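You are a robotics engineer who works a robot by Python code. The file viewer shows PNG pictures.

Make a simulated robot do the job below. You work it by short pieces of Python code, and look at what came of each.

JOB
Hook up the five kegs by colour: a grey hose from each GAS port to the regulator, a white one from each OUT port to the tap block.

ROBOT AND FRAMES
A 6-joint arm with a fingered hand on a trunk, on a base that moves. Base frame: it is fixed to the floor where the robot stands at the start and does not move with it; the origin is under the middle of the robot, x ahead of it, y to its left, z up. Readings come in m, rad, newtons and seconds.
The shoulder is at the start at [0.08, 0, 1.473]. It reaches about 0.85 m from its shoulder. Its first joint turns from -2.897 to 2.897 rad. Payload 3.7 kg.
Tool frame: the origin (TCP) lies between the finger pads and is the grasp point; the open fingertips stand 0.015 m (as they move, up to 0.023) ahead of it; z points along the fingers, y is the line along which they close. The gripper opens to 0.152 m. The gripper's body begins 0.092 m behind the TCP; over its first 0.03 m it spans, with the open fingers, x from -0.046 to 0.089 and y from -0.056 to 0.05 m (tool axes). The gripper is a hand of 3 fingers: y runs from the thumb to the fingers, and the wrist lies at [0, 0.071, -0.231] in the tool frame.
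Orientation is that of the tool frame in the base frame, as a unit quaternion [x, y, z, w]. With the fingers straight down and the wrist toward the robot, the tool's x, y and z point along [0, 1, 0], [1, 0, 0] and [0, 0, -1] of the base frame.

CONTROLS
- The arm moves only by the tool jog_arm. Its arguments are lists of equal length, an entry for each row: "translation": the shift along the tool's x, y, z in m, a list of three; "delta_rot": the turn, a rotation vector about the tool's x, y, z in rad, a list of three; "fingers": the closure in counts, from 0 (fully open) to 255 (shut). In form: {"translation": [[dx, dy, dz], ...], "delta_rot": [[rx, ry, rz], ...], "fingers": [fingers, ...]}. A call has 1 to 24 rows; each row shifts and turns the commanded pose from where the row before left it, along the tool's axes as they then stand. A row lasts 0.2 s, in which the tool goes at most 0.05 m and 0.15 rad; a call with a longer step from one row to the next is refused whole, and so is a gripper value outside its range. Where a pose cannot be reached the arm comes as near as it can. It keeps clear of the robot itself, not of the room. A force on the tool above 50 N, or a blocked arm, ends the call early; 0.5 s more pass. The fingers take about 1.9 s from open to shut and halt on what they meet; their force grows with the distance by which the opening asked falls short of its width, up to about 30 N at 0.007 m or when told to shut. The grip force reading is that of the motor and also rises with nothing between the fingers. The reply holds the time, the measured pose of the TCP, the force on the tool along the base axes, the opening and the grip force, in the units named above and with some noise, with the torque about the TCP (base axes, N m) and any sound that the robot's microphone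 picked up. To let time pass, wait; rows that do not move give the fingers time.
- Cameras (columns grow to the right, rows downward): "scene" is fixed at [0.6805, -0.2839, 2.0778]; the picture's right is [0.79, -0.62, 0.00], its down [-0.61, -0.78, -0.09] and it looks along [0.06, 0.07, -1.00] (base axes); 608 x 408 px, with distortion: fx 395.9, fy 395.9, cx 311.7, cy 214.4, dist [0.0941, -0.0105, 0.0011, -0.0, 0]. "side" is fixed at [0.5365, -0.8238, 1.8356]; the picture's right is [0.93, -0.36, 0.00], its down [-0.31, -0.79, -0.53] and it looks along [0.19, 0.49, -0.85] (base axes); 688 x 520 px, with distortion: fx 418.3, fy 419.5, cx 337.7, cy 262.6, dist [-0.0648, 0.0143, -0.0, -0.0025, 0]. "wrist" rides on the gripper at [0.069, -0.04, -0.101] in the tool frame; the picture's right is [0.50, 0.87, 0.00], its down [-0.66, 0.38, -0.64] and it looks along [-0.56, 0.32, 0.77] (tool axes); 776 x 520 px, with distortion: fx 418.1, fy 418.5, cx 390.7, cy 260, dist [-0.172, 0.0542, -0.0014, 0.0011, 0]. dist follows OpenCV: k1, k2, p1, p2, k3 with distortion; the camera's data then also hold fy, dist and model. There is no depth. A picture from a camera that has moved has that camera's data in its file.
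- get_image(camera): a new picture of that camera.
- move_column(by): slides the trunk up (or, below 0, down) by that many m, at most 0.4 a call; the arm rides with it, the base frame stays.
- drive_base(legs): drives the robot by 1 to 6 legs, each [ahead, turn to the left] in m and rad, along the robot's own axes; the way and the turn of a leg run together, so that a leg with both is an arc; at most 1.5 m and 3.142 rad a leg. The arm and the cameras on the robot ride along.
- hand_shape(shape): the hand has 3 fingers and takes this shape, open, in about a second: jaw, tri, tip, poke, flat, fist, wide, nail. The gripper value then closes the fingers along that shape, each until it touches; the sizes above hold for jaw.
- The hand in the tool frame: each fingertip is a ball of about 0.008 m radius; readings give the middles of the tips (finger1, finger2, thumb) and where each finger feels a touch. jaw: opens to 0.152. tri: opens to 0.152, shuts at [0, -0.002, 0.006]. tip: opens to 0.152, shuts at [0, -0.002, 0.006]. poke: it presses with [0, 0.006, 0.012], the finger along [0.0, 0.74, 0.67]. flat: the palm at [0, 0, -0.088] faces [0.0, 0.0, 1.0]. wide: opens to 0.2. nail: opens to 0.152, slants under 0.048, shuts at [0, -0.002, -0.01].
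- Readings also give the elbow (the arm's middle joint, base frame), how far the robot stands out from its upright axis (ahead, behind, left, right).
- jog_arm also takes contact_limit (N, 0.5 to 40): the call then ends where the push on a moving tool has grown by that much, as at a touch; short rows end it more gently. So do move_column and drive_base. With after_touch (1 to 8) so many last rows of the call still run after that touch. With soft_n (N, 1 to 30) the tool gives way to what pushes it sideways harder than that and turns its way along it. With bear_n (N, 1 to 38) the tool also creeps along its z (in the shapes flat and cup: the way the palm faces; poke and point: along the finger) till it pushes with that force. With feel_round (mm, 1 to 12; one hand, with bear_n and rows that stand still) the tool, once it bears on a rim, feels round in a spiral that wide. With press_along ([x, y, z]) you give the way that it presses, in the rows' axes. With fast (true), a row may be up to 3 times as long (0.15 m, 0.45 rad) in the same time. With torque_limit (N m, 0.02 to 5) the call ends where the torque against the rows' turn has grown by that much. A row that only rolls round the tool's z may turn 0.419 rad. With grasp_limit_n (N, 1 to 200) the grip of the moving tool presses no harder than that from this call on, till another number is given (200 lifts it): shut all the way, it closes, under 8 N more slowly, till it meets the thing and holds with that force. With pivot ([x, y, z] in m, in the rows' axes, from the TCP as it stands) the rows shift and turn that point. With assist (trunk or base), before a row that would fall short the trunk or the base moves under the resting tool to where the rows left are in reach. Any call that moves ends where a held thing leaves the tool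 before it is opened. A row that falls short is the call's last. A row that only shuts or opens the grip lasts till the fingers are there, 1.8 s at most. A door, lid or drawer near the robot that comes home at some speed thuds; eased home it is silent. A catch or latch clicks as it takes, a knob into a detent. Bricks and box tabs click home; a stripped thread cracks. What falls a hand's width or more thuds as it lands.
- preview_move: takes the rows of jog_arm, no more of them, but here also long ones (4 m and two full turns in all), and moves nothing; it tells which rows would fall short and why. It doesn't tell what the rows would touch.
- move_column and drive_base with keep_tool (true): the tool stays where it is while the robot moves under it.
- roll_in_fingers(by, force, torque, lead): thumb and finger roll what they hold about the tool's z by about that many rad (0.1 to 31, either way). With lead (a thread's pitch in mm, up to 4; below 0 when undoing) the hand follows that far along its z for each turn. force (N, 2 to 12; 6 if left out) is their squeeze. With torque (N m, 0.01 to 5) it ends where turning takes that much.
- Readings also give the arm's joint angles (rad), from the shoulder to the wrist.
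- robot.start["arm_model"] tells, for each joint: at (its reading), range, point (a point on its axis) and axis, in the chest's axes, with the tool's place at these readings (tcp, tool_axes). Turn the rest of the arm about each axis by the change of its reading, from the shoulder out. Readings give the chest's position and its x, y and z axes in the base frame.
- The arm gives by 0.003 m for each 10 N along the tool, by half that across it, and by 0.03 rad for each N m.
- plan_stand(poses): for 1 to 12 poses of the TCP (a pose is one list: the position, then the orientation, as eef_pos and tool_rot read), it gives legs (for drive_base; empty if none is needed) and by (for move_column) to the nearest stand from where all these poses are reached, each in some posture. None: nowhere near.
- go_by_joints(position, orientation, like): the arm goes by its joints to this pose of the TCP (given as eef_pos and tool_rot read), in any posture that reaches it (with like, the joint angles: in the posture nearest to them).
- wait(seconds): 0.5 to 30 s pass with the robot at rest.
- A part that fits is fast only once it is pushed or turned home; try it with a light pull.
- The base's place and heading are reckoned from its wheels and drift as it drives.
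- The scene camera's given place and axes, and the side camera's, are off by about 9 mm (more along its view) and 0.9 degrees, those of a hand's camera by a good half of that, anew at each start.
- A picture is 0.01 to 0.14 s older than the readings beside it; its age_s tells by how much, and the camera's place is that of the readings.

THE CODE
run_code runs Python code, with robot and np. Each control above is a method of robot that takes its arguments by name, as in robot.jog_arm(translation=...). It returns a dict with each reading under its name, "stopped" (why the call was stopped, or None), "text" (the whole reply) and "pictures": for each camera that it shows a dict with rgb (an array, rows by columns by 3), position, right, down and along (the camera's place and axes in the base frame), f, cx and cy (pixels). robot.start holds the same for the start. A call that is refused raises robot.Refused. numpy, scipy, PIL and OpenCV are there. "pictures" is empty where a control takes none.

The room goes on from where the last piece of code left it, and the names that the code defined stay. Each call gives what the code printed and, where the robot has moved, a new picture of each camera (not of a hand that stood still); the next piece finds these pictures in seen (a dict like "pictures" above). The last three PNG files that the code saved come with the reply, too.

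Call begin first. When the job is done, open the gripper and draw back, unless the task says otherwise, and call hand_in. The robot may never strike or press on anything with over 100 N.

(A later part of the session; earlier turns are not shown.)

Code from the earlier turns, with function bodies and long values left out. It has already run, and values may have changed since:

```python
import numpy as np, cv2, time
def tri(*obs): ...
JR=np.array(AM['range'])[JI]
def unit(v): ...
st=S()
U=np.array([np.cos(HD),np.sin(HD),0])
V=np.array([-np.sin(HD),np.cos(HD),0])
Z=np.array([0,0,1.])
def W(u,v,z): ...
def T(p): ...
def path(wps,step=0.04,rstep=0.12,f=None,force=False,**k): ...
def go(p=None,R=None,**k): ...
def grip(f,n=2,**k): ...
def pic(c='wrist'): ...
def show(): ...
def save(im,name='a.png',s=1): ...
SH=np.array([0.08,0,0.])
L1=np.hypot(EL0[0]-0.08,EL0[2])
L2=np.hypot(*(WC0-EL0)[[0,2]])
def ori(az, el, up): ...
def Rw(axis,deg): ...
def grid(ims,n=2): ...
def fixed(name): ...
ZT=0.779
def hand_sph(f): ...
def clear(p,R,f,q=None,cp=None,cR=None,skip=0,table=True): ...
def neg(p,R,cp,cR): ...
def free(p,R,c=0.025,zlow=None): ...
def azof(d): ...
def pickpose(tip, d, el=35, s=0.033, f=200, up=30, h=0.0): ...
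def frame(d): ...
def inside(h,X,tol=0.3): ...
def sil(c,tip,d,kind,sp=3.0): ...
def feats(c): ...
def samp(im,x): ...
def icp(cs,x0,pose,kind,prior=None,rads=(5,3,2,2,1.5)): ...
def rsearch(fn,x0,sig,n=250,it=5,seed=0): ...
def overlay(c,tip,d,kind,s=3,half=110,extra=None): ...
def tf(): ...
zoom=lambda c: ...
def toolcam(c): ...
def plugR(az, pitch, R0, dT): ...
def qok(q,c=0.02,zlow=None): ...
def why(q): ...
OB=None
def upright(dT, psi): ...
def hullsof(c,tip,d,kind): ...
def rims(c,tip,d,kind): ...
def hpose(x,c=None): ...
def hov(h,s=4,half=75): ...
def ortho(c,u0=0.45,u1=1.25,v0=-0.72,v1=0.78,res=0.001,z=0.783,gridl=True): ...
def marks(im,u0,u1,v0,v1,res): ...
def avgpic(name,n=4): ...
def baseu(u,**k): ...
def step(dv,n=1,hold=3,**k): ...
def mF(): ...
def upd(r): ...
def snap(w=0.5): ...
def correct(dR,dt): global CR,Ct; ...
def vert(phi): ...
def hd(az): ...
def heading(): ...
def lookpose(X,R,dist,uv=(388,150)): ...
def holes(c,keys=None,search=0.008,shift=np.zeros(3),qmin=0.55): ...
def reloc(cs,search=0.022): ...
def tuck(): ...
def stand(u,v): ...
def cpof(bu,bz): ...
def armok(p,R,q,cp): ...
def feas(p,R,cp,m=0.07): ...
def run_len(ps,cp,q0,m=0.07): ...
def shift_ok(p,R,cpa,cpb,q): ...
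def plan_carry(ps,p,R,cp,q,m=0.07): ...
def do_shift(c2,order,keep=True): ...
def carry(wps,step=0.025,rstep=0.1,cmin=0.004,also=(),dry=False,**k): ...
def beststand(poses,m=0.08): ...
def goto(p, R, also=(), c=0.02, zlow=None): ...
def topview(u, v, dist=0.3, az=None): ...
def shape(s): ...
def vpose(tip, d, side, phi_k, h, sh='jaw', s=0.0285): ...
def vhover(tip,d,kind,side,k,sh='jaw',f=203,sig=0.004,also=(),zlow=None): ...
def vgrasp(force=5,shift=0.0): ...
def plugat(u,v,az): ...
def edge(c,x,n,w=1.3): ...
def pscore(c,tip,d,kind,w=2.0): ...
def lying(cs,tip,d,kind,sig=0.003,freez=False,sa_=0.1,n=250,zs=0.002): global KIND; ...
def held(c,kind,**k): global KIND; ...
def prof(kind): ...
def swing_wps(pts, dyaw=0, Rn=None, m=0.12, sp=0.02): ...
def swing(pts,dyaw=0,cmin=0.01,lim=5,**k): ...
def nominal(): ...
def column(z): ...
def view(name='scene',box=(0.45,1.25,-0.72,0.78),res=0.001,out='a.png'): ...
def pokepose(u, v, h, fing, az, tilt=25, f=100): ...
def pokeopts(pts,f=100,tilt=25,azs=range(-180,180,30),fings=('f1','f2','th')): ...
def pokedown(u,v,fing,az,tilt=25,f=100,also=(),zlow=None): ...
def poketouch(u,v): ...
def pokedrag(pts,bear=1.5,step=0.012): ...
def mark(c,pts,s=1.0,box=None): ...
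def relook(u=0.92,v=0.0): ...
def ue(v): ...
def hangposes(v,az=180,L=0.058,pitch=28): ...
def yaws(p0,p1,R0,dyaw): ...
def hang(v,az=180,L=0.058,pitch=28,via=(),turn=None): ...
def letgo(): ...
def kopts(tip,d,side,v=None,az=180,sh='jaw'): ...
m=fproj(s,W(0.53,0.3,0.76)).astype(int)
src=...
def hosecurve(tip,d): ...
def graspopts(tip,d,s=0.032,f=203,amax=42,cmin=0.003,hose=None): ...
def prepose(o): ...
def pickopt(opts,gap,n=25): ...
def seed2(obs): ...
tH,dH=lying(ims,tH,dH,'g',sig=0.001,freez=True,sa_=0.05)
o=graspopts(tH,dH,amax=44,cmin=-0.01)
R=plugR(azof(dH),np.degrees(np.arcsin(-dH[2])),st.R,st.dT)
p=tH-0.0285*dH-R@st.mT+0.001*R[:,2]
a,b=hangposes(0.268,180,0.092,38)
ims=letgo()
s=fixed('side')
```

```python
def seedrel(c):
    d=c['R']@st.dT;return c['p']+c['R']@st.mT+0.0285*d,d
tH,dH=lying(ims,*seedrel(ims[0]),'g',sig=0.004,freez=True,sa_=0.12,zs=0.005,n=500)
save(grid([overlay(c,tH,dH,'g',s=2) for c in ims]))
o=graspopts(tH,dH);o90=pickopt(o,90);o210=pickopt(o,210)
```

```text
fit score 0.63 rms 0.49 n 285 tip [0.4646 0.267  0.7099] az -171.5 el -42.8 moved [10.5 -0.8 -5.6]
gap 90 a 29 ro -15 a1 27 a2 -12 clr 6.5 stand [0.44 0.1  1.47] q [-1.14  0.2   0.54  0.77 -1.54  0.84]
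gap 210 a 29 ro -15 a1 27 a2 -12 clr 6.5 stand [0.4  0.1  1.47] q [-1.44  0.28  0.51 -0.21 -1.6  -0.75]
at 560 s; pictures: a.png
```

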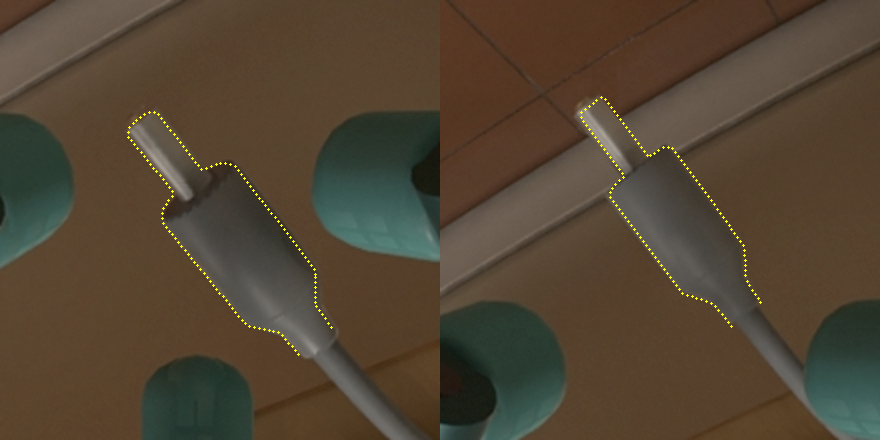

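```python
src=r'''
def preregrasp(o,tip,d,kind,views,s=0.032):
    global OB
    OB=np.vstack([[tip-x*d for x in np.linspace(0,0.05,6)],hosecurve(tip,d)[:7]])
    if OB2 is not None: OB=np.vstack([OB,OB2])
    try:
        shape('jaw');grip(190,grasp_limit_n=200);p,R,g=prepose(o);goto(p,R,also=[(o['p'],R)],c=0.01)
    finally: OB=OB2
    c=snap();t,dd=lying([c]+list(views),tip,d,kind,sig=0.0015,freez=True,sa_=0.04,zs=0.0015,n=120);v1=st.fit
    t1,d1=lying([c],t,dd,kind,sig=0.001,freez=True,sa_=0.02,zs=0.001,n=60)
    e=t1-t;los=unit(t-c['position']);e-=(e@los)*los
    if np.linalg.norm(e)<0.006 and st.fit>0.3: t=t+e
    st.re=dict(o=o,tip=t,d=dd,kind=kind,s=s);st.fit=v1;return overlay(c,t,dd,kind,s=2)
def regrasp():
    k=st.re;o=k['o'];R=o['R'];p=k['tip']-k['s']*k['d']-0.0055*R[:,2];g=prepose(o)[2]
    grip(200);r=path([(p-0.014*g,R),(p,R)],step=0.005,contact_limit=2.5)
    if r['stopped']: show();tf();return False
    grip(255,4,grasp_limit_n=5);tf();t=st.r.get('touch')
    if t is None or any(x is None for x in t): return False
    grip(255,4,grasp_limit_n=15);grip(255,4,grasp_limit_n=200);snap(2);tf();st.dT=R.T@k['d'];return True
OB2=None
'''
exec(src);open('lib8.py','a').write(src)
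go(st.p+0.03*Z)
im=preregrasp(o90,tH,dH,'g',ims[1:]);save(im)
if st.fit>0.35:
    print(regrasp());save(grid([im,cv2.resize(zoom(st.c),(440,440))]))
```

```text
stand -> [0.438 0.098 1.472]
fit score 0.41 rms 0.36 n 187 tip [0.4619 0.2663 0.7088] az -166.1 el -50.4 moved [-2.8 -0.7 -1.1]
fit score 0.49 rms 0.32 n 91 tip [0.4626 0.2594 0.7021] az -169.7 el -46.4 moved [ 0.7 -6.9 -6.7]
  f 255 r [14.7 16.1 11.4] z [6.1 5.7 5.8] open 0.0126 gf 4.8 touch [[0.0062, 0.0046, 0.005], [-0.0086, 0.0067, 0.0037], [-0.0007, -0.006, 0.0076]] F [ 0.  -0.2 -0.2]
  f 255 r [12.6 15.9  9.9] z [4.6 4.8 4.4] open 0.0127 gf 29.6 touch [[0.006, 0.0035, 0.0054], [-0.0094, 0.0062, 0.0038], [-0.0018, -0.0048, 0.006]] F [ 0.1 -0.2 -0.1]
True
at 587 s; pictures: scene, wrist, side, a.png
```

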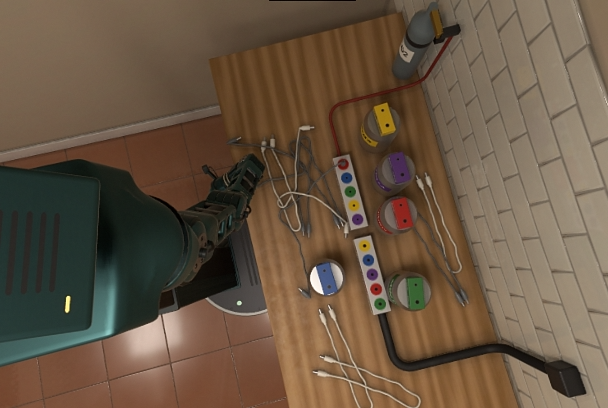

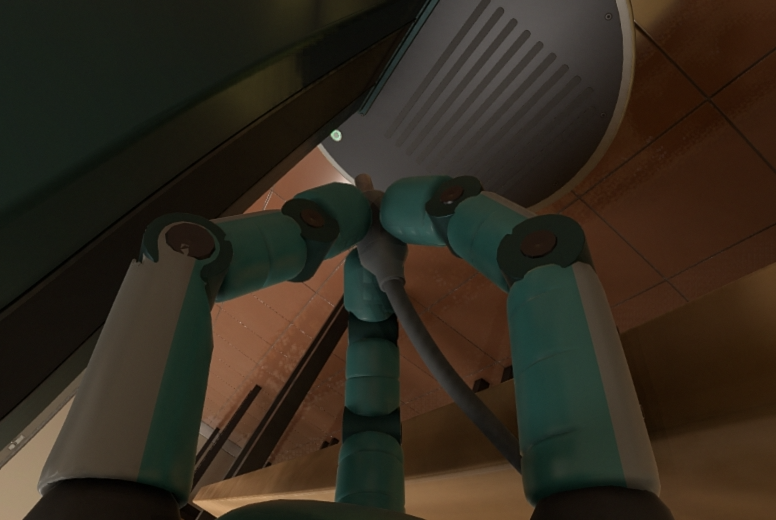

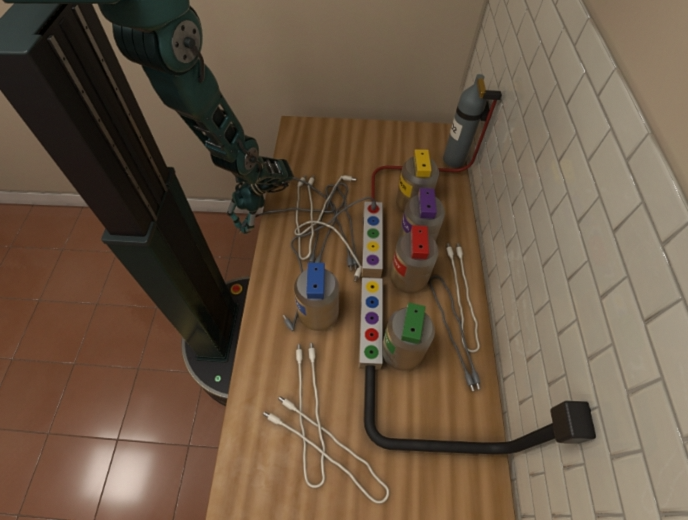

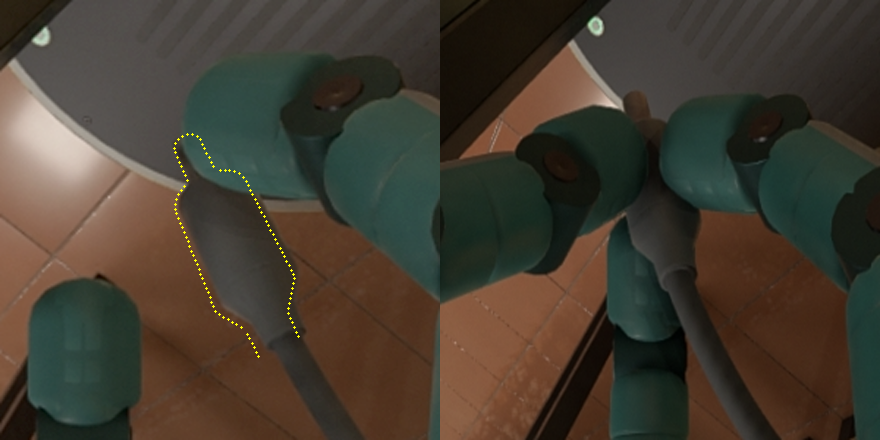

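```python
Rup=upright(np.array([0,0,1.]),90)
print(azof(st.R[:,1]))
carry([(st.p+0.05*Z-0.005*U,st.R),(W(0.50,0.28,0.84),upright(np.array([0,0,1.]),45)),(W(0.60,0.32,0.90),Rup)],step=0.015)
do_shift(cpof(0.16,1.473),'zb') if shift_ok(st.p,st.R,st.cp,cpof(0.16,1.473),st.q) is not None else print('no shift')
nominal();swing([W(0.68,0.34,1.15)],20);tf()
def sideview(box=(60,330,180,480),s_=3.2,out='a.png'):
    s=fixed('side');save(s['rgb'][box[0]:box[1],box[2]:box[3]],out,s_);return s
sideview()
```

```text
-1.2549721682282815
Traceback (most recent call last):
  File "code84", line 4, in <module>
    carry([(st.p+0.05*Z-0.005*U,st.R),(W(0.50,0.28,0.84),upright(np.array([0,0,1.]),45)),(W(0.60,0.32,0.90),Rup)],step=0.015)
    ~~~~~^^^^^^^^^^^^^^^^^^^^^^^^^^^^^^^^^^^^^^^^^^^^^^^^^^^^^^^^^^^^^^^^^^^^^^^^^^^^^^^^^^^^^^^^^^^^^^^^^^^^^^^^^^^^^^^^^^^^
Exception: carry out of reach at 9 of 22: [0.4927 0.2768 0.823 ] [-1.3639 -0.1082  1.4807  0.5828 -1.9676  0.8946]
at 587 s; pictures: none, as the robot has not moved
```

```python
nominal();swing([st.p+0.05*Z+0.01*V,W(0.50,0.32,0.83),W(0.60,0.36,0.90)],100,lim=0)
print(shift_ok(st.p,st.R,st.cp,cpof(0.16,1.473),st.q))
def sideview(box=(60,330,180,480),s_=3.2,out='a.png'):
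    s=fixed('side');save(s['rgb'][box[0]:box[1],box[2]:box[3]],out,s_);return s
for bu in (0.16,0.2,0.24,0.28):
    if shift_ok(st.p,st.R,st.cp,cpof(bu,1.473),st.q) is not None: do_shift(cpof(bu,1.473),'b');break
show()
swing([W(0.68,0.34,1.15)],10);tf();sideview()
```

```text
swing end [0.6   0.361 0.9  ] tilt 52.0 q [-1.81 -0.23  1.79 -0.49 -1.85  0.34] F [-0.1 -0.5 -0.7]
[-0.7544  0.0384  1.5228 -0.5072 -1.3064 -0.5761]
uvz [0.6056 0.3599 0.8983] z-axis [ 0.5246  0.4869 -0.6983] y-axis [-0.1627  0.8625  0.4792] q [-0.754  0.037  1.52  -0.513 -1.3   -0.571] F [-0.9, 0.5, -0.8] open 0.0135 gf 30.5 chest [0.1625 0.1035 1.4725]
swing end [0.679 0.34  1.149] tilt 28.0 q [-0.88  0.43  1.78 -1.23 -1.87 -1.32] F [ 0.4 -0.2 -0.7]
  f 255 r [11.3 16.2  8.3] z [5.9 5.  2.7] open 0.0135 gf 30.5 touch [[0.006, 0.0052, 0.0049], [-0.0094, 0.0064, 0.0037], [-0.0009, -0.0043, 0.0046]] F [ 0.4 -0.2 -0.7]
at 610 s; pictures: scene, wrist, side, a.png
```

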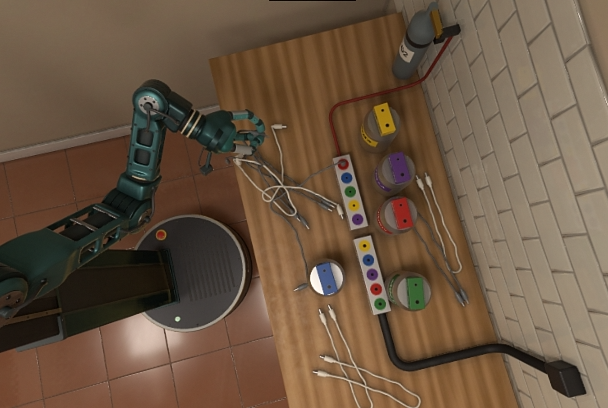

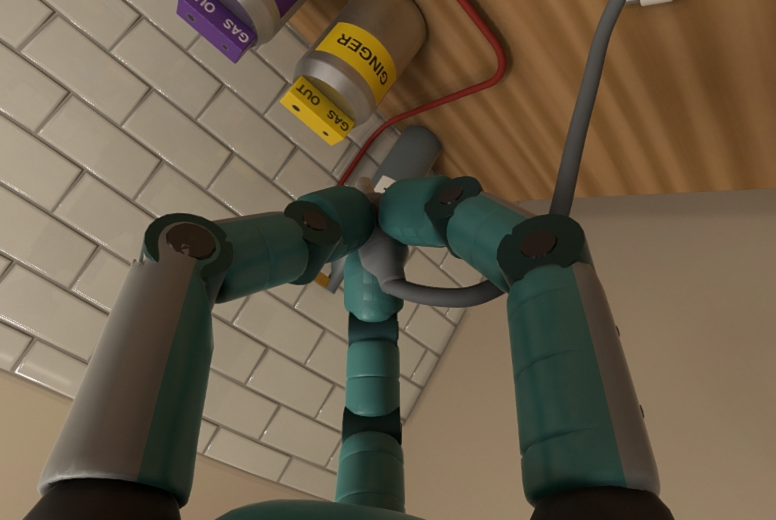

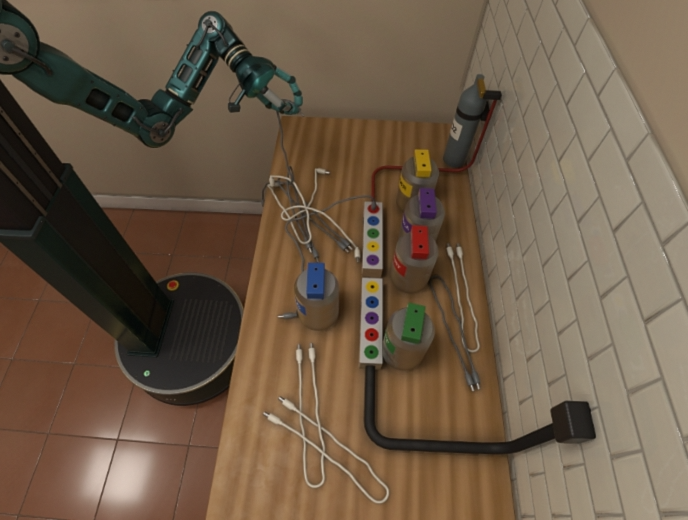

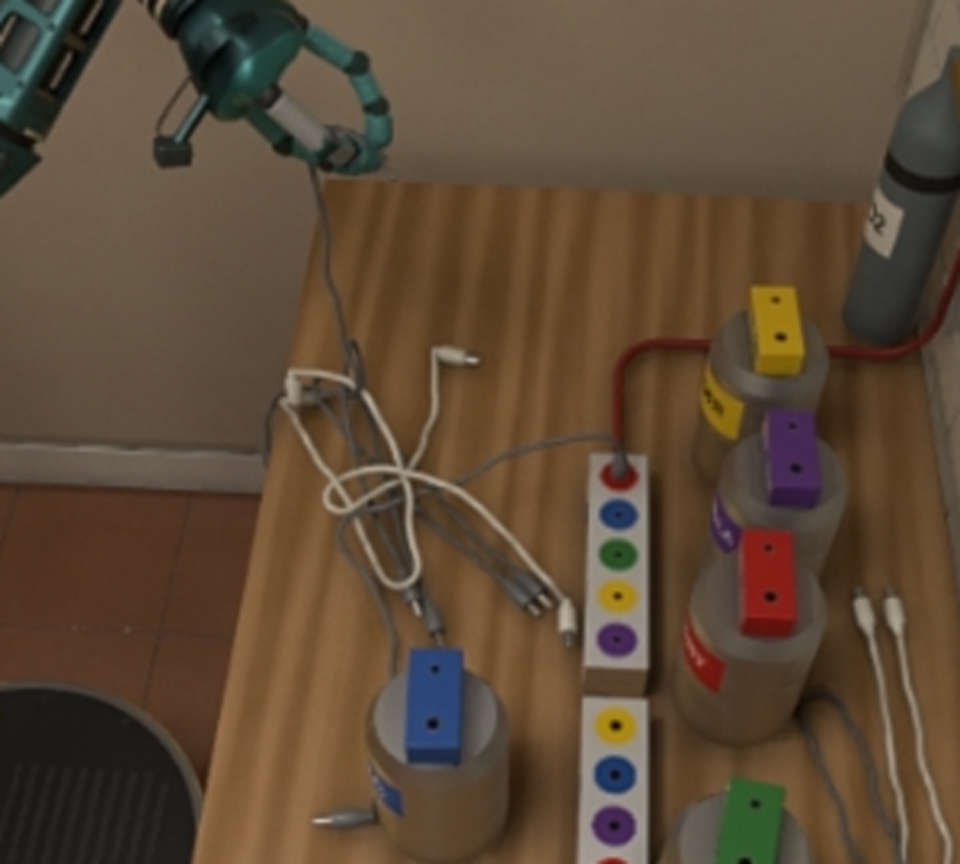

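```python
swing([W(0.76,0.40,1.20),W(0.78,0.42,1.32)],10);tf();s1=sideview((20,330,180,480),2.8)
swing([W(0.78,0.42,1.44)],0);tf();s2=sideview((0,330,180,480),2.8,'b.png')
```

```text
swing end [0.778 0.42  1.322] tilt 0.0 q [-0.79  1.32  0.72 -1.11 -1.85 -1.7 ] F [-0.2 -0.4 -0.9]
  f 255 r [10.7 16.9  7. ] z [4.2 4.5 4.4] open 0.0118 gf 30.1 touch [[0.0046, 0.0042, 0.0039], [-0.0096, 0.0064, 0.0045], [-0.0013, -0.0035, 0.0052]] F [-0.2 -0.4 -0.9]
swing end [0.78 0.42 1.44] tilt 4.0 q [-0.8   1.57  0.61 -1.14 -1.87 -1.76] F [ 0.2  0.4 -0.6]
  f 255 r [10.7 16.   7.4] z [4.2 4.9 4.1] open 0.0127 gf 29.7 touch [[0.0048, 0.0046, 0.004], [-0.0093, 0.0057, 0.0053], [-0.0009, -0.0027, 0.0056]] F [ 0.2  0.4 -0.6]
at 629 s; pictures: scene, wrist, side, a.png, b.png
```

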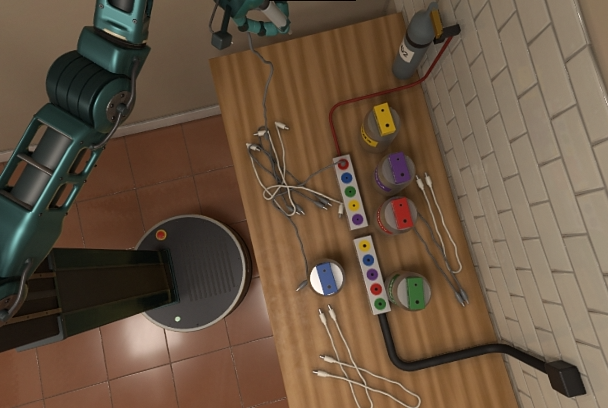

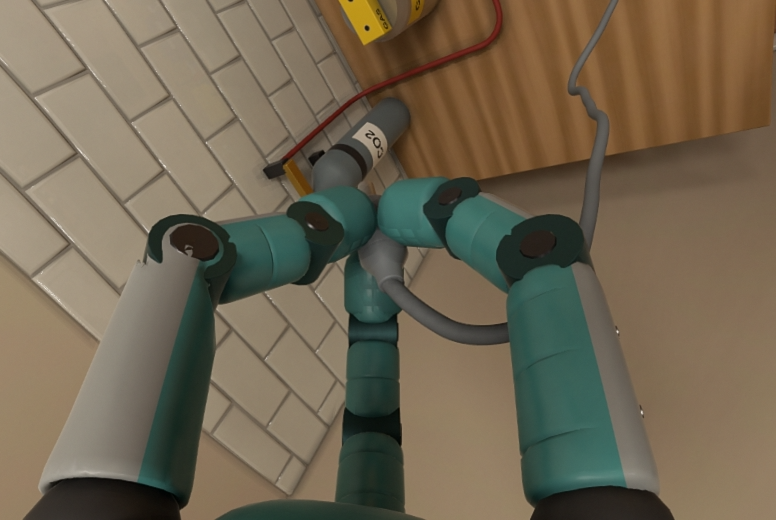

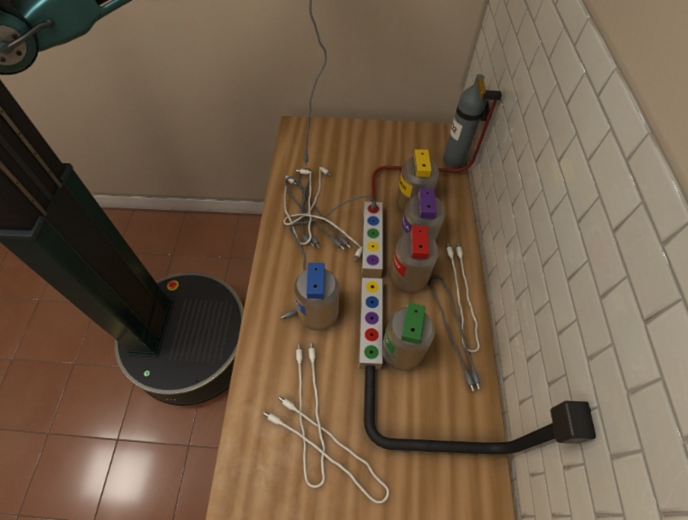

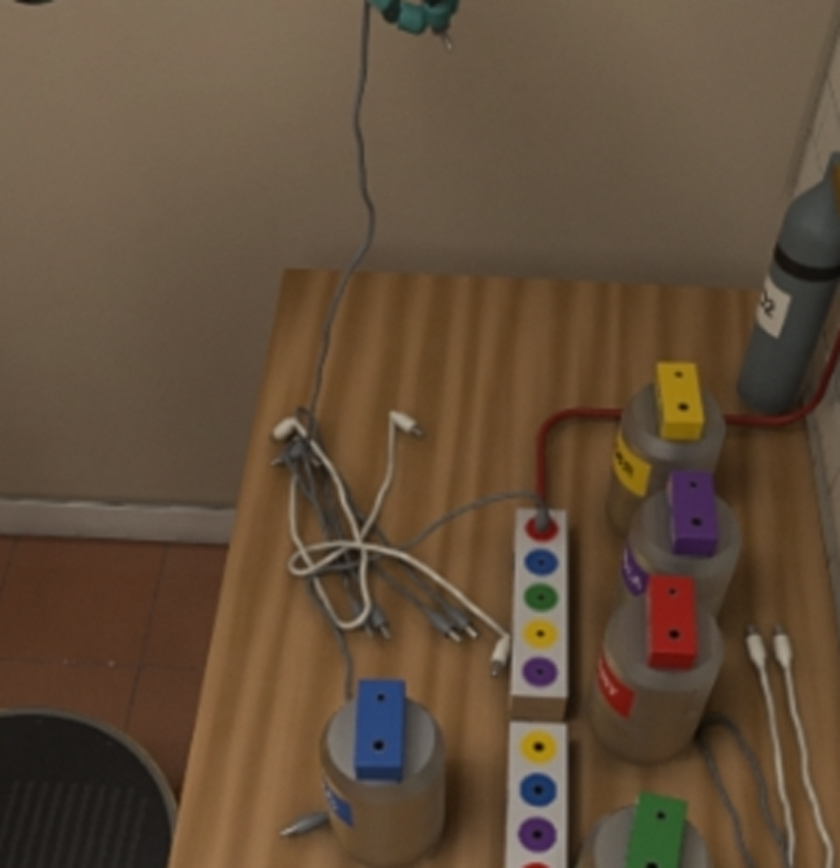

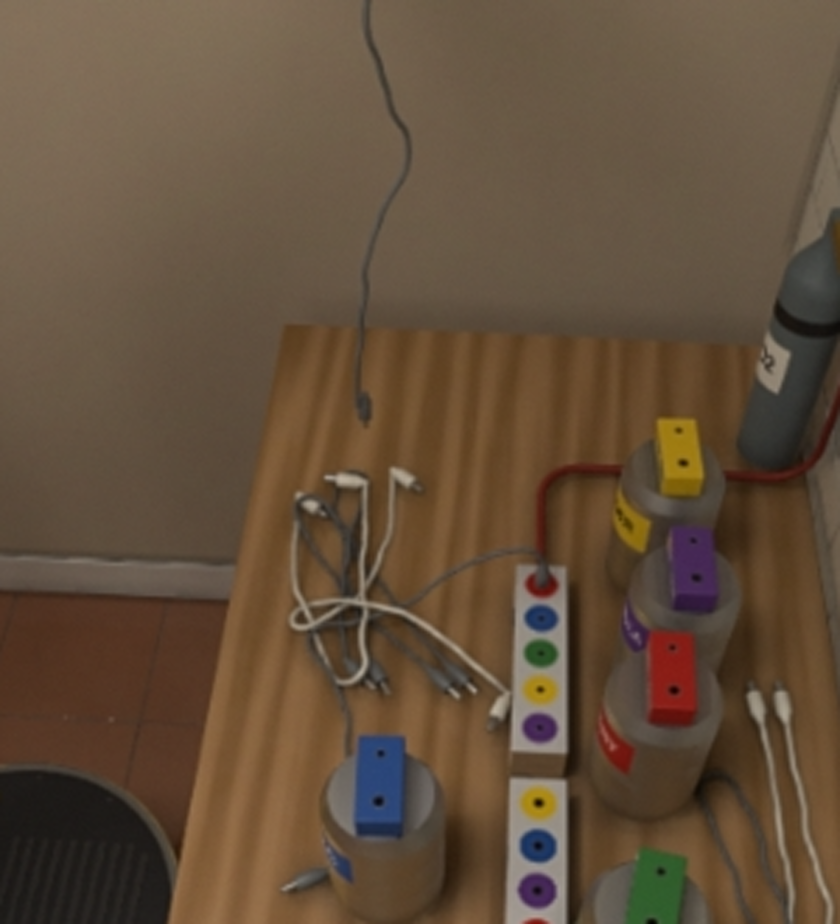

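```python
def cage(n=4):
    L=[]
    for i in range(n):
        r=upd(robot.wait(seconds=0.5));t=r.get('touch')
        if t and all(x is not None for x in t): L.append(t)
    if not L: print('cage: not three touches');return None
    t=np.mean(L,0);A=2*(t[1:,:2]-t[0,:2]);b=(t[1:,:2]**2).sum(1)-(t[0,:2]**2).sum();m=np.linalg.solve(A,b);a=np.sort(np.degrees(np.arctan2(*(t[:,1::-1]-m[::-1]).T)));g=np.diff(np.r_[a,a[0]+360])
    print('cage centre',(m*1000).round(1),'R %.1f'%(1000*np.linalg.norm(t[0,:2]-m)),'gaps',g.round(0),'gf',r['grip_force']);return g.max()
cage();grip(255,4,grasp_limit_n=8);cage();upd(robot.wait(seconds=5));cage();tf();c=snap();save(zoom(c))
```

```text
cage centre [-2.5  4.7] R 7.6 gaps [ 76. 175. 109.] gf 29.8
cage centre [-1.5  3.8] R 7.8 gaps [107. 158.  95.] gf 5.4
cage centre [-2.   4.3] R 8.3 gaps [ 98. 160. 102.] gf 8.1
  f 255 r [12.5 17.7  9.1] z [5.5 6.  4.2] open 0.0129 gf 8.1 touch [[0.006, 0.005, 0.0045], [-0.0096, 0.006, 0.0061], [-0.0018, -0.0037, 0.0061]] F [-0.3 -0.2 -0.5]
at 649 s; pictures: scene, wrist, side, a.png
```

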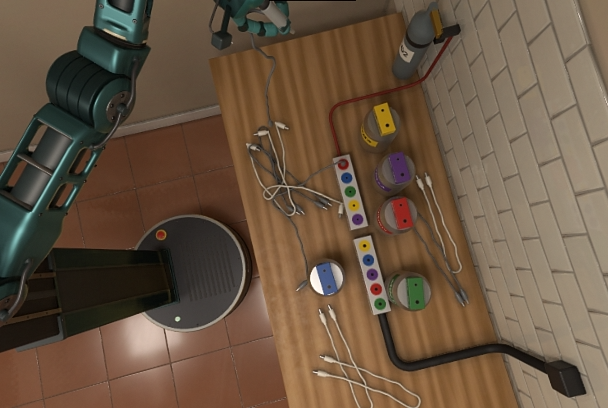

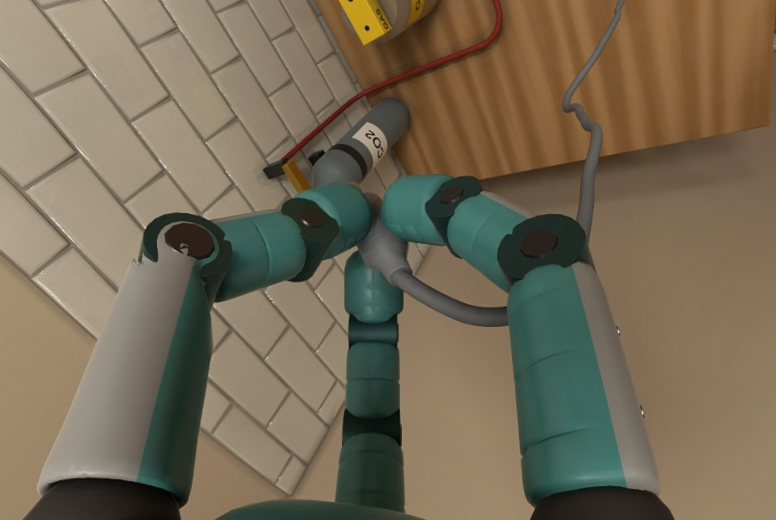

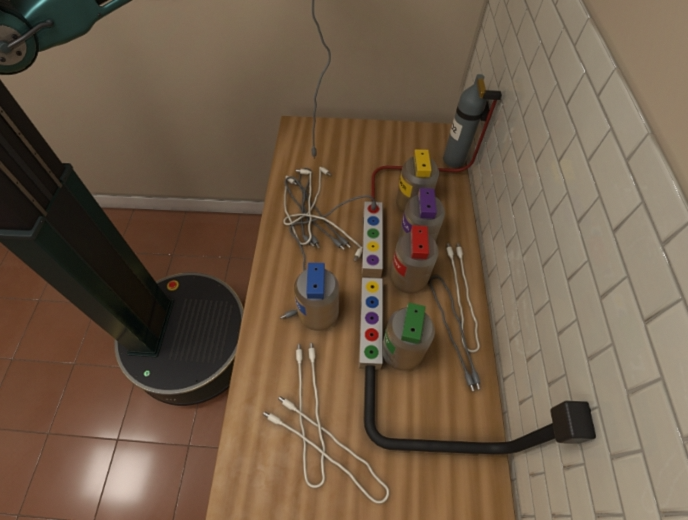

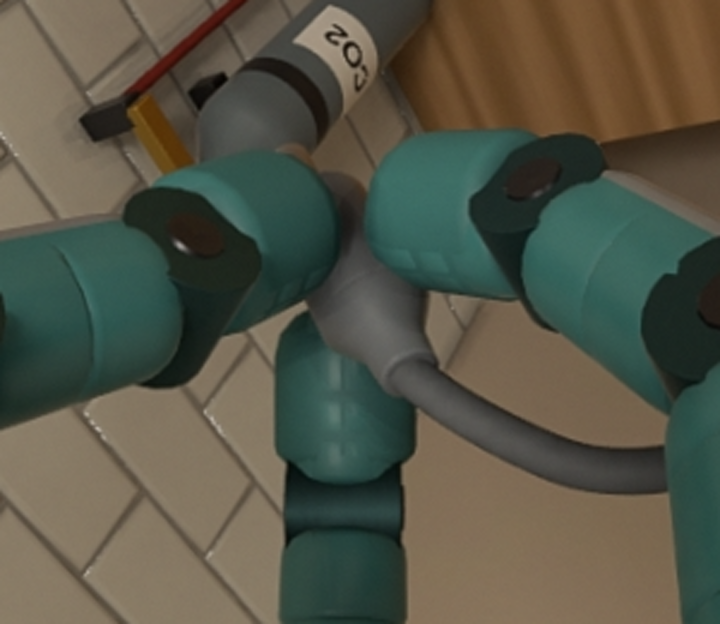

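```python
import inspect
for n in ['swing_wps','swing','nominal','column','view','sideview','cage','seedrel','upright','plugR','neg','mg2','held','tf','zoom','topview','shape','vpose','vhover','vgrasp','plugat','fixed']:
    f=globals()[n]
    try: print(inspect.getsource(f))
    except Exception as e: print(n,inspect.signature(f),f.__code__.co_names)
a=fixed('scene');b=fixed('side');c=pic('wrist')
save(a['rgb'],'a.png',2);save(b['rgb'],'b.png',2);save(c['rgb'],'c.png')
```

```text
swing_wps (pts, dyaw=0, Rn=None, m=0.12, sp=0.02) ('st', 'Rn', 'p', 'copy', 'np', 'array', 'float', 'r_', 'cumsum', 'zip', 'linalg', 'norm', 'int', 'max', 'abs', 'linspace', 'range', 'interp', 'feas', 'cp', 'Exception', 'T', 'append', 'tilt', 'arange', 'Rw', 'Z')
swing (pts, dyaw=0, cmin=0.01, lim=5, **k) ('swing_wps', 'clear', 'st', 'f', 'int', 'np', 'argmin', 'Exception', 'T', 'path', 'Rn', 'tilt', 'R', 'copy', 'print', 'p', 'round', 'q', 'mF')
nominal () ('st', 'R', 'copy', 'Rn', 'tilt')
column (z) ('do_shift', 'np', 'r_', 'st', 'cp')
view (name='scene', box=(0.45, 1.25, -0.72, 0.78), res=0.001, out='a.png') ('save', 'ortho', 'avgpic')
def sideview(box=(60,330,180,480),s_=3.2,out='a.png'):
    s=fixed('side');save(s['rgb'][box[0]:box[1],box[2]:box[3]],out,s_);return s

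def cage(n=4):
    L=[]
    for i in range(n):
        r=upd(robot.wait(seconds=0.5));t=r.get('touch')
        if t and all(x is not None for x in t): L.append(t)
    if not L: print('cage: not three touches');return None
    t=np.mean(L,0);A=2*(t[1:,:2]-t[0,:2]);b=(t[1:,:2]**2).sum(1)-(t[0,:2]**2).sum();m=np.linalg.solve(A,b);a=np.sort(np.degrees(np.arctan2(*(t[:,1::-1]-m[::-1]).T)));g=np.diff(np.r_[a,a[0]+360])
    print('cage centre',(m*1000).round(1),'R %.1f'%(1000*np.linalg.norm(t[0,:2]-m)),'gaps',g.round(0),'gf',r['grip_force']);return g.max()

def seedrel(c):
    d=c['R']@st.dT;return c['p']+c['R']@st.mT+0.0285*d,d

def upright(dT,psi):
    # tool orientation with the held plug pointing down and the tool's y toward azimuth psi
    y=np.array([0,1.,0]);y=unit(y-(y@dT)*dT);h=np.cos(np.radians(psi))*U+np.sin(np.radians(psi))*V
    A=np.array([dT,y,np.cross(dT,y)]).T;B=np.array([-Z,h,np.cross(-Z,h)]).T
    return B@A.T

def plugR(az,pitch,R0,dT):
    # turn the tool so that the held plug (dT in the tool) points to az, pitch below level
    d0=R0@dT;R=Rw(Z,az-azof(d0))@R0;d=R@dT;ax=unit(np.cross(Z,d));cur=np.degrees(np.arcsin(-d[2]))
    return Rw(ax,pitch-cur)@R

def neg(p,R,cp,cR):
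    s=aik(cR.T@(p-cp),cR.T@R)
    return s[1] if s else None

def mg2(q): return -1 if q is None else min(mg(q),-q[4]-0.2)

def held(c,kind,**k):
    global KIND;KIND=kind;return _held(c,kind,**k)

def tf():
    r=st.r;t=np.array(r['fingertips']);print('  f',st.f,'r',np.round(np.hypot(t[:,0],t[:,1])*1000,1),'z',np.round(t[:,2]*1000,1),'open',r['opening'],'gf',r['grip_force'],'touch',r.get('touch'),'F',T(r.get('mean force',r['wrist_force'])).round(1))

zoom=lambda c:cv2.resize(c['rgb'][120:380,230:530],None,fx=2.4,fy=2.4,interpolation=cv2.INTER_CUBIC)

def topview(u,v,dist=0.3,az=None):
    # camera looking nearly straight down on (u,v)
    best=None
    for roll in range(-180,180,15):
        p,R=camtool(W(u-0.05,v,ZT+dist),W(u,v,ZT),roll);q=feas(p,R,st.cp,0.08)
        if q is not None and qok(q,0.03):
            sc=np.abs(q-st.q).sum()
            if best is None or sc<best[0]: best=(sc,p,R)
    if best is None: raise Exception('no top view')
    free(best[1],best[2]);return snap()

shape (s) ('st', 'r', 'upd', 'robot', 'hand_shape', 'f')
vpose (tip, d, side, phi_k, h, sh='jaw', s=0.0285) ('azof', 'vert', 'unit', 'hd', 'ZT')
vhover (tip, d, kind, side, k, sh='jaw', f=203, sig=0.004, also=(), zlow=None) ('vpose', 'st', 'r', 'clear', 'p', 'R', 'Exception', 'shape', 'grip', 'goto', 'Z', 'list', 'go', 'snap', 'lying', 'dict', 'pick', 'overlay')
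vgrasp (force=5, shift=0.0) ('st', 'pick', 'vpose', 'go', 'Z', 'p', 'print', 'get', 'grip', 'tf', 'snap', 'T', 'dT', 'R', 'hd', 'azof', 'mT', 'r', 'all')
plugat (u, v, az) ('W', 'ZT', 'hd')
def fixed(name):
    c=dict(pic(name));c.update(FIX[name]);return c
at 653 s; pictures: a.png, b.png, c.png
```

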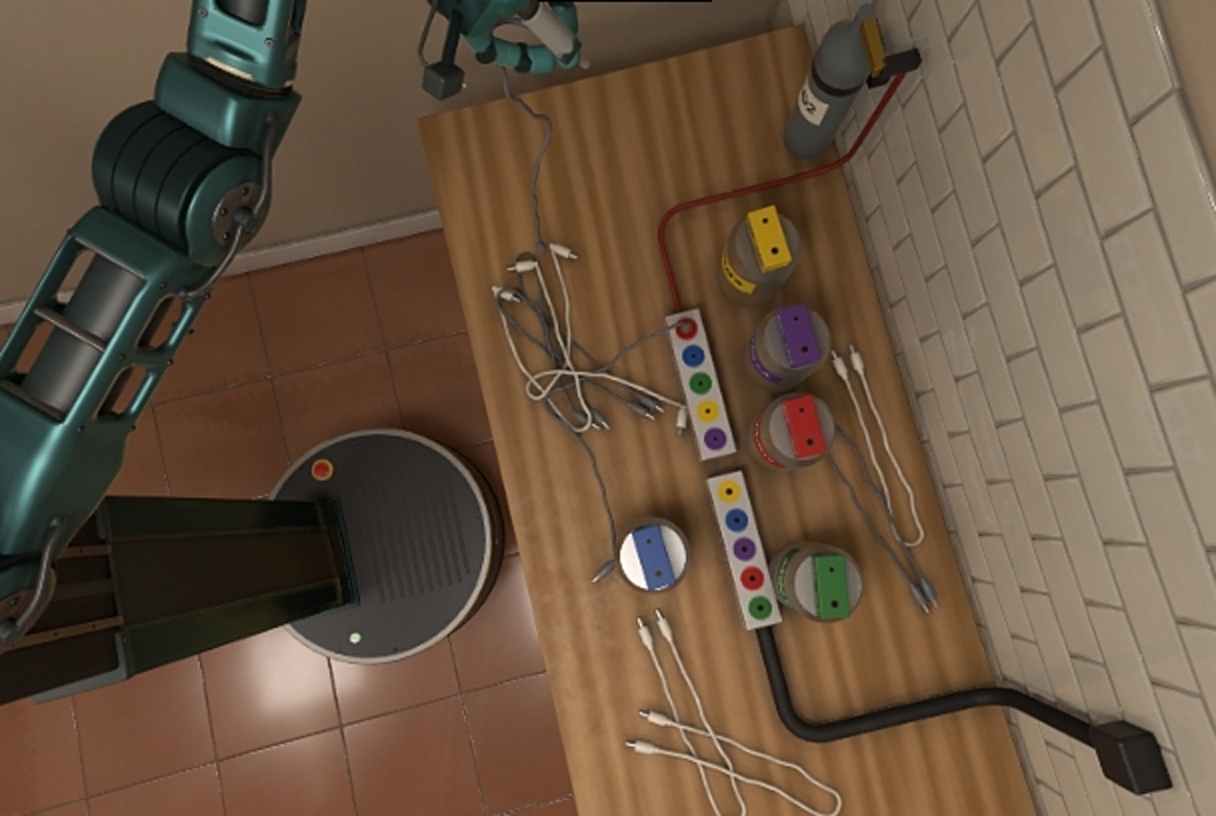

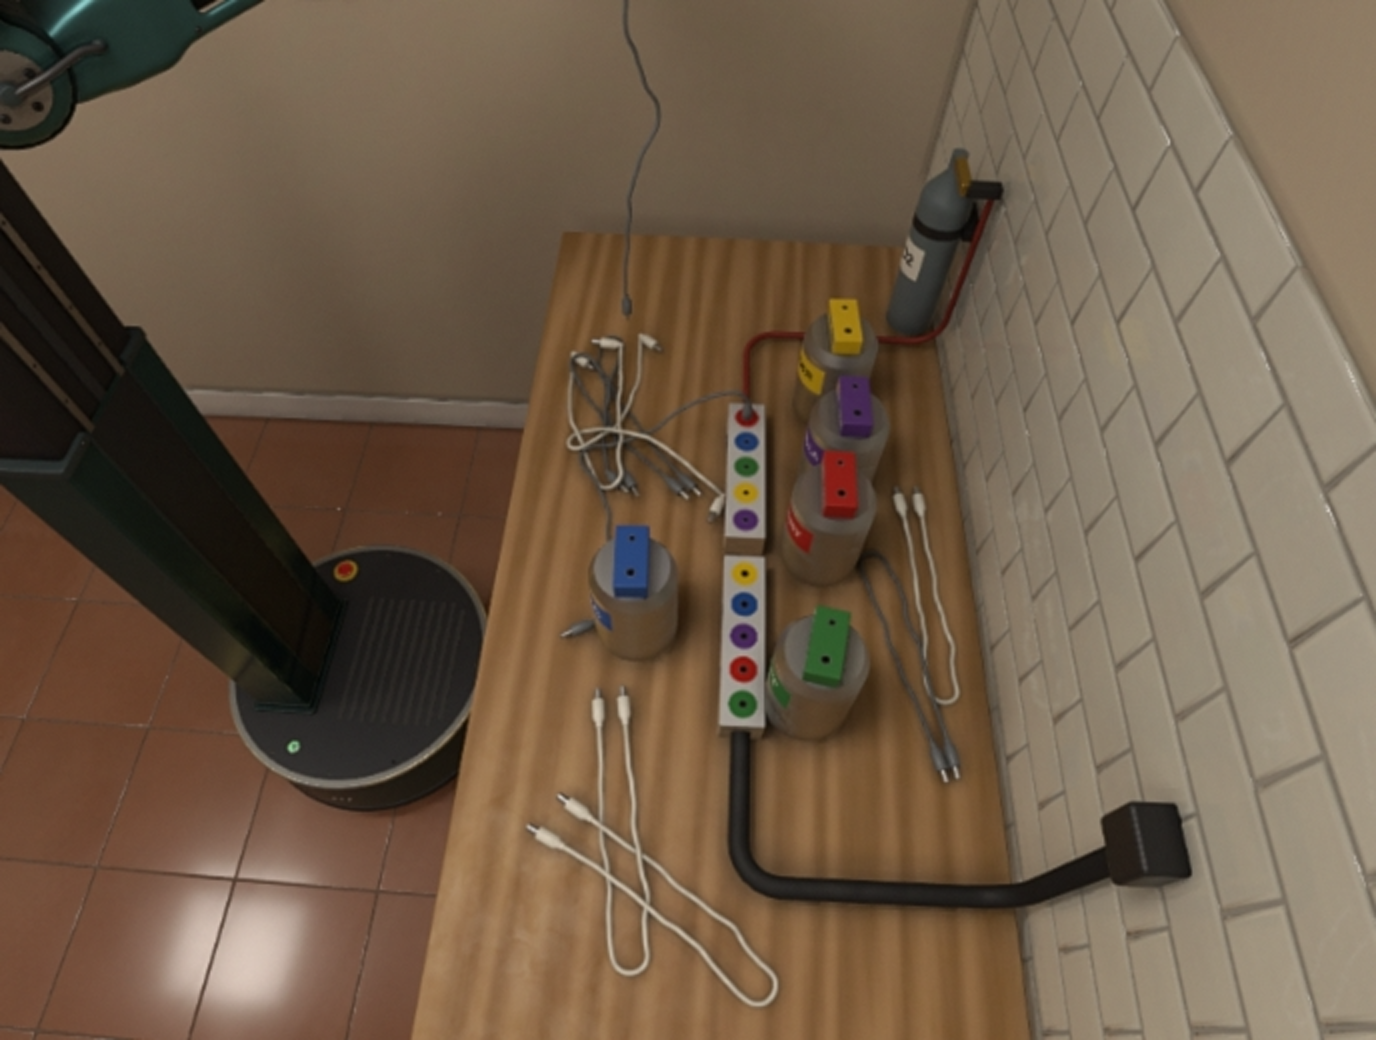

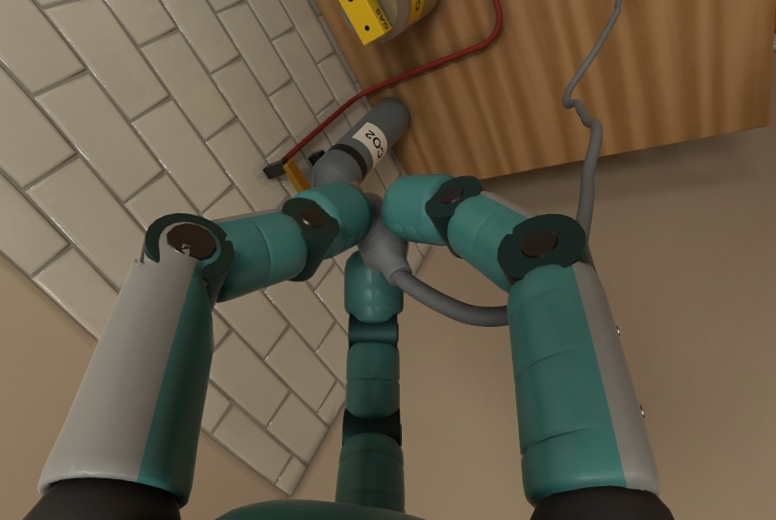

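```python
show();tf();print(st.tilt,T(st.Rn[:,2]),azof(st.Rn[:,1]),st.dT)
print(L1,L2,JR)
for bu in (0.16,0.24,0.32,0.36,0.4,0.44):
  cp=cpof(bu,1.473);out=[]
  for X in [(0.78,0.42,1.44),(0.88,0.6,1.44),(0.9,0.66,1.42),(0.88,0.6,1.3),(0.87,0.5,1.15),(0.85,0.35,1.0),(0.899,0.24,0.86)]:
    X=W(*X);o=X-(cp+st.cR@SH);o[2]=0;ok=None
    for tl in range(0,86,4):
        if feas(X,Rw(np.cross(unit(o),Z),tl)@st.Rn,cp,0.1) is not None: ok=tl;break
    out.append(ok)
  print(bu,out)
```

```text
uvz [0.7799 0.42   1.4394] z-axis [ 0.4127 -0.1157 -0.9035] y-axis [-0.4415  0.8422 -0.3095] q [-0.798  1.567  0.607 -1.141 -1.868 -1.756] F [0.4, 0.4, -1.9] open 0.0124 gf 7.7 chest [0.1624 0.1036 1.4725]
  f 255 r [12.2 17.7  9.1] z [5.4 6.  4.2] open 0.0124 gf 7.7 touch [[0.0056, 0.0054, 0.0036], [-0.0101, 0.0058, 0.0055], [-0.0021, -0.0042, 0.0056]] F [ 0.1 -0.2 -0.7]
4.0 [ 0.3578 -0.1454 -0.9224] 118.74502783177171 [ 0.0606 -0.3447  0.9368]
0.34303165139221736 0.26410979233629983 [[-2.8623  2.8623]
 [-1.1519  2.1642]
 [ 0.0349  2.5656]
 [-2.8623  2.8623]
 [-2.0071  0.9599]
 [-3.002   3.002 ]]
0.16 [4, None, None, None, None, None, None]
0.24 [36, 56, None, 56, 28, 4, None]
0.32 [48, 36, 60, 32, 8, 0, None]
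0.36 [56, 32, 52, 24, 0, 0, 0]
0.4 [60, 52, 44, 36, 24, 0, 0]
0.44 [68, 60, 40, 52, 36, 8, 0]
at 653 s; pictures: none, as the robot has not moved
```

```python
swing([W(0.67,0.57,1.44)])
baseu(0.36);snap(1.0);show();tf()
sideview((0,330,180,520),3)
```

```text
swing end [0.67  0.571 1.439] tilt 48.0 q [-1.14  1.16  1.36 -1.27 -1.87 -1.26] F [-0.4  0.4 -0.9]
uvz [0.8677 0.567  1.4402] z-axis [ 0.7925  0.3283 -0.5139] y-axis [-0.3684  0.9293  0.0255] q [-1.143  1.161  1.354 -1.271 -1.878 -1.258] F [0.4, 0.2, -1.6] open 0.0117 gf 8.3 chest [0.3595 0.1009 1.4729]
  f 255 r [12.6 17.7  9. ] z [5.1 6.  5.1] open 0.0117 gf 8.3 touch [[0.0057, 0.0052, 0.0034], [-0.0095, 0.0059, 0.0058], [-0.0025, -0.0036, 0.0062]] F [-0.  -0.2 -0.6]
at 669 s; pictures: scene, wrist, side, a.png
```

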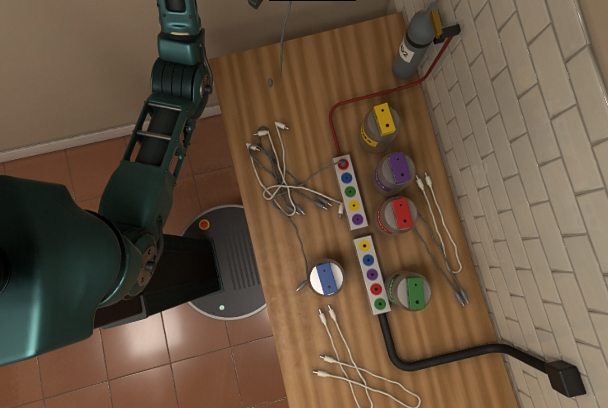

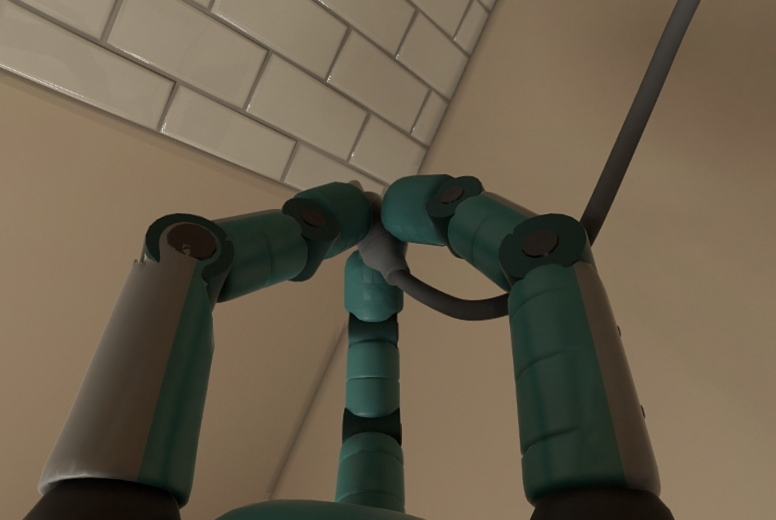

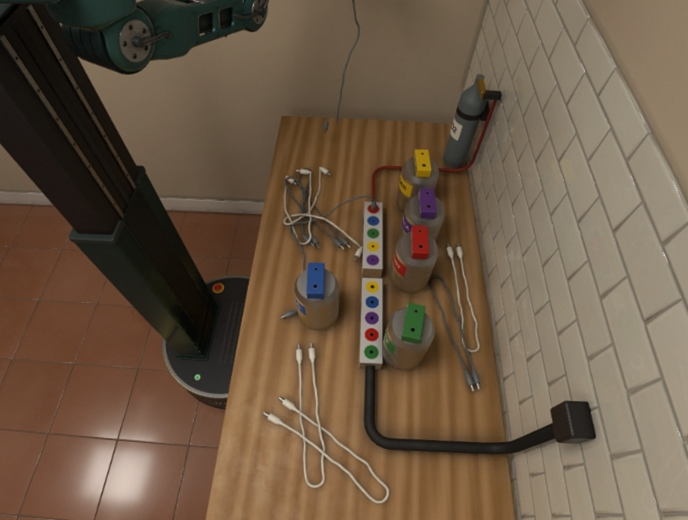

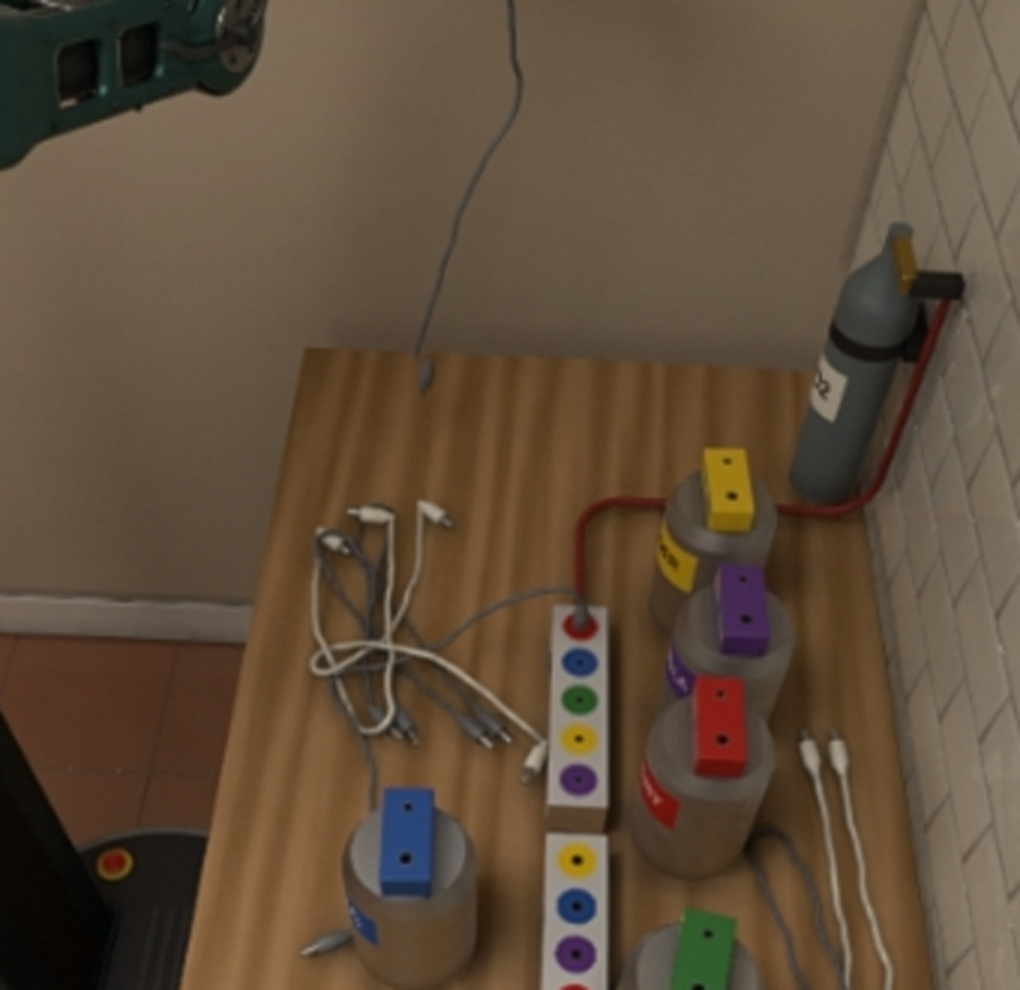

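```python
swing([W(0.95,0.56,1.42)]);snap(1.5)
swing([W(0.94,0.56,1.30),W(0.87,0.52,1.17),W(0.84,0.42,1.04)]);c=snap(1.0);show();tf()
sideview((60,330,180,480),3)
```

```text
swing end [0.949 0.56  1.42 ] tilt 28.0 q [-1.    1.57  0.41 -1.13 -1.74 -1.11] F [-0.4 -0.2 -0.1]
swing end [0.838 0.419 1.04 ] tilt 0.0 q [-0.99  0.66  1.06 -1.06 -1.86 -1.31] F [-0.8 -0.1 -0.4]
uvz [0.8393 0.419  1.0404] z-axis [ 0.3595 -0.1474 -0.9214] y-axis [-0.4582  0.8323 -0.3119] q [-0.986  0.663  1.063 -1.061 -1.861 -1.311] F [0.4, -1.0, 0.4] open 0.0116 gf 8.0 chest [0.36   0.1008 1.4729]
  f 255 r [12.6 17.7  9. ] z [5.1 6.  5.1] open 0.0116 gf 8.0 touch [[0.0052, 0.0048, 0.0042], [-0.0103, 0.0059, 0.0059], [-0.0015, -0.0042, 0.0057]] F [-0.2  0.  -0.3]
at 698 s; pictures: scene, wrist, side, a.png
```

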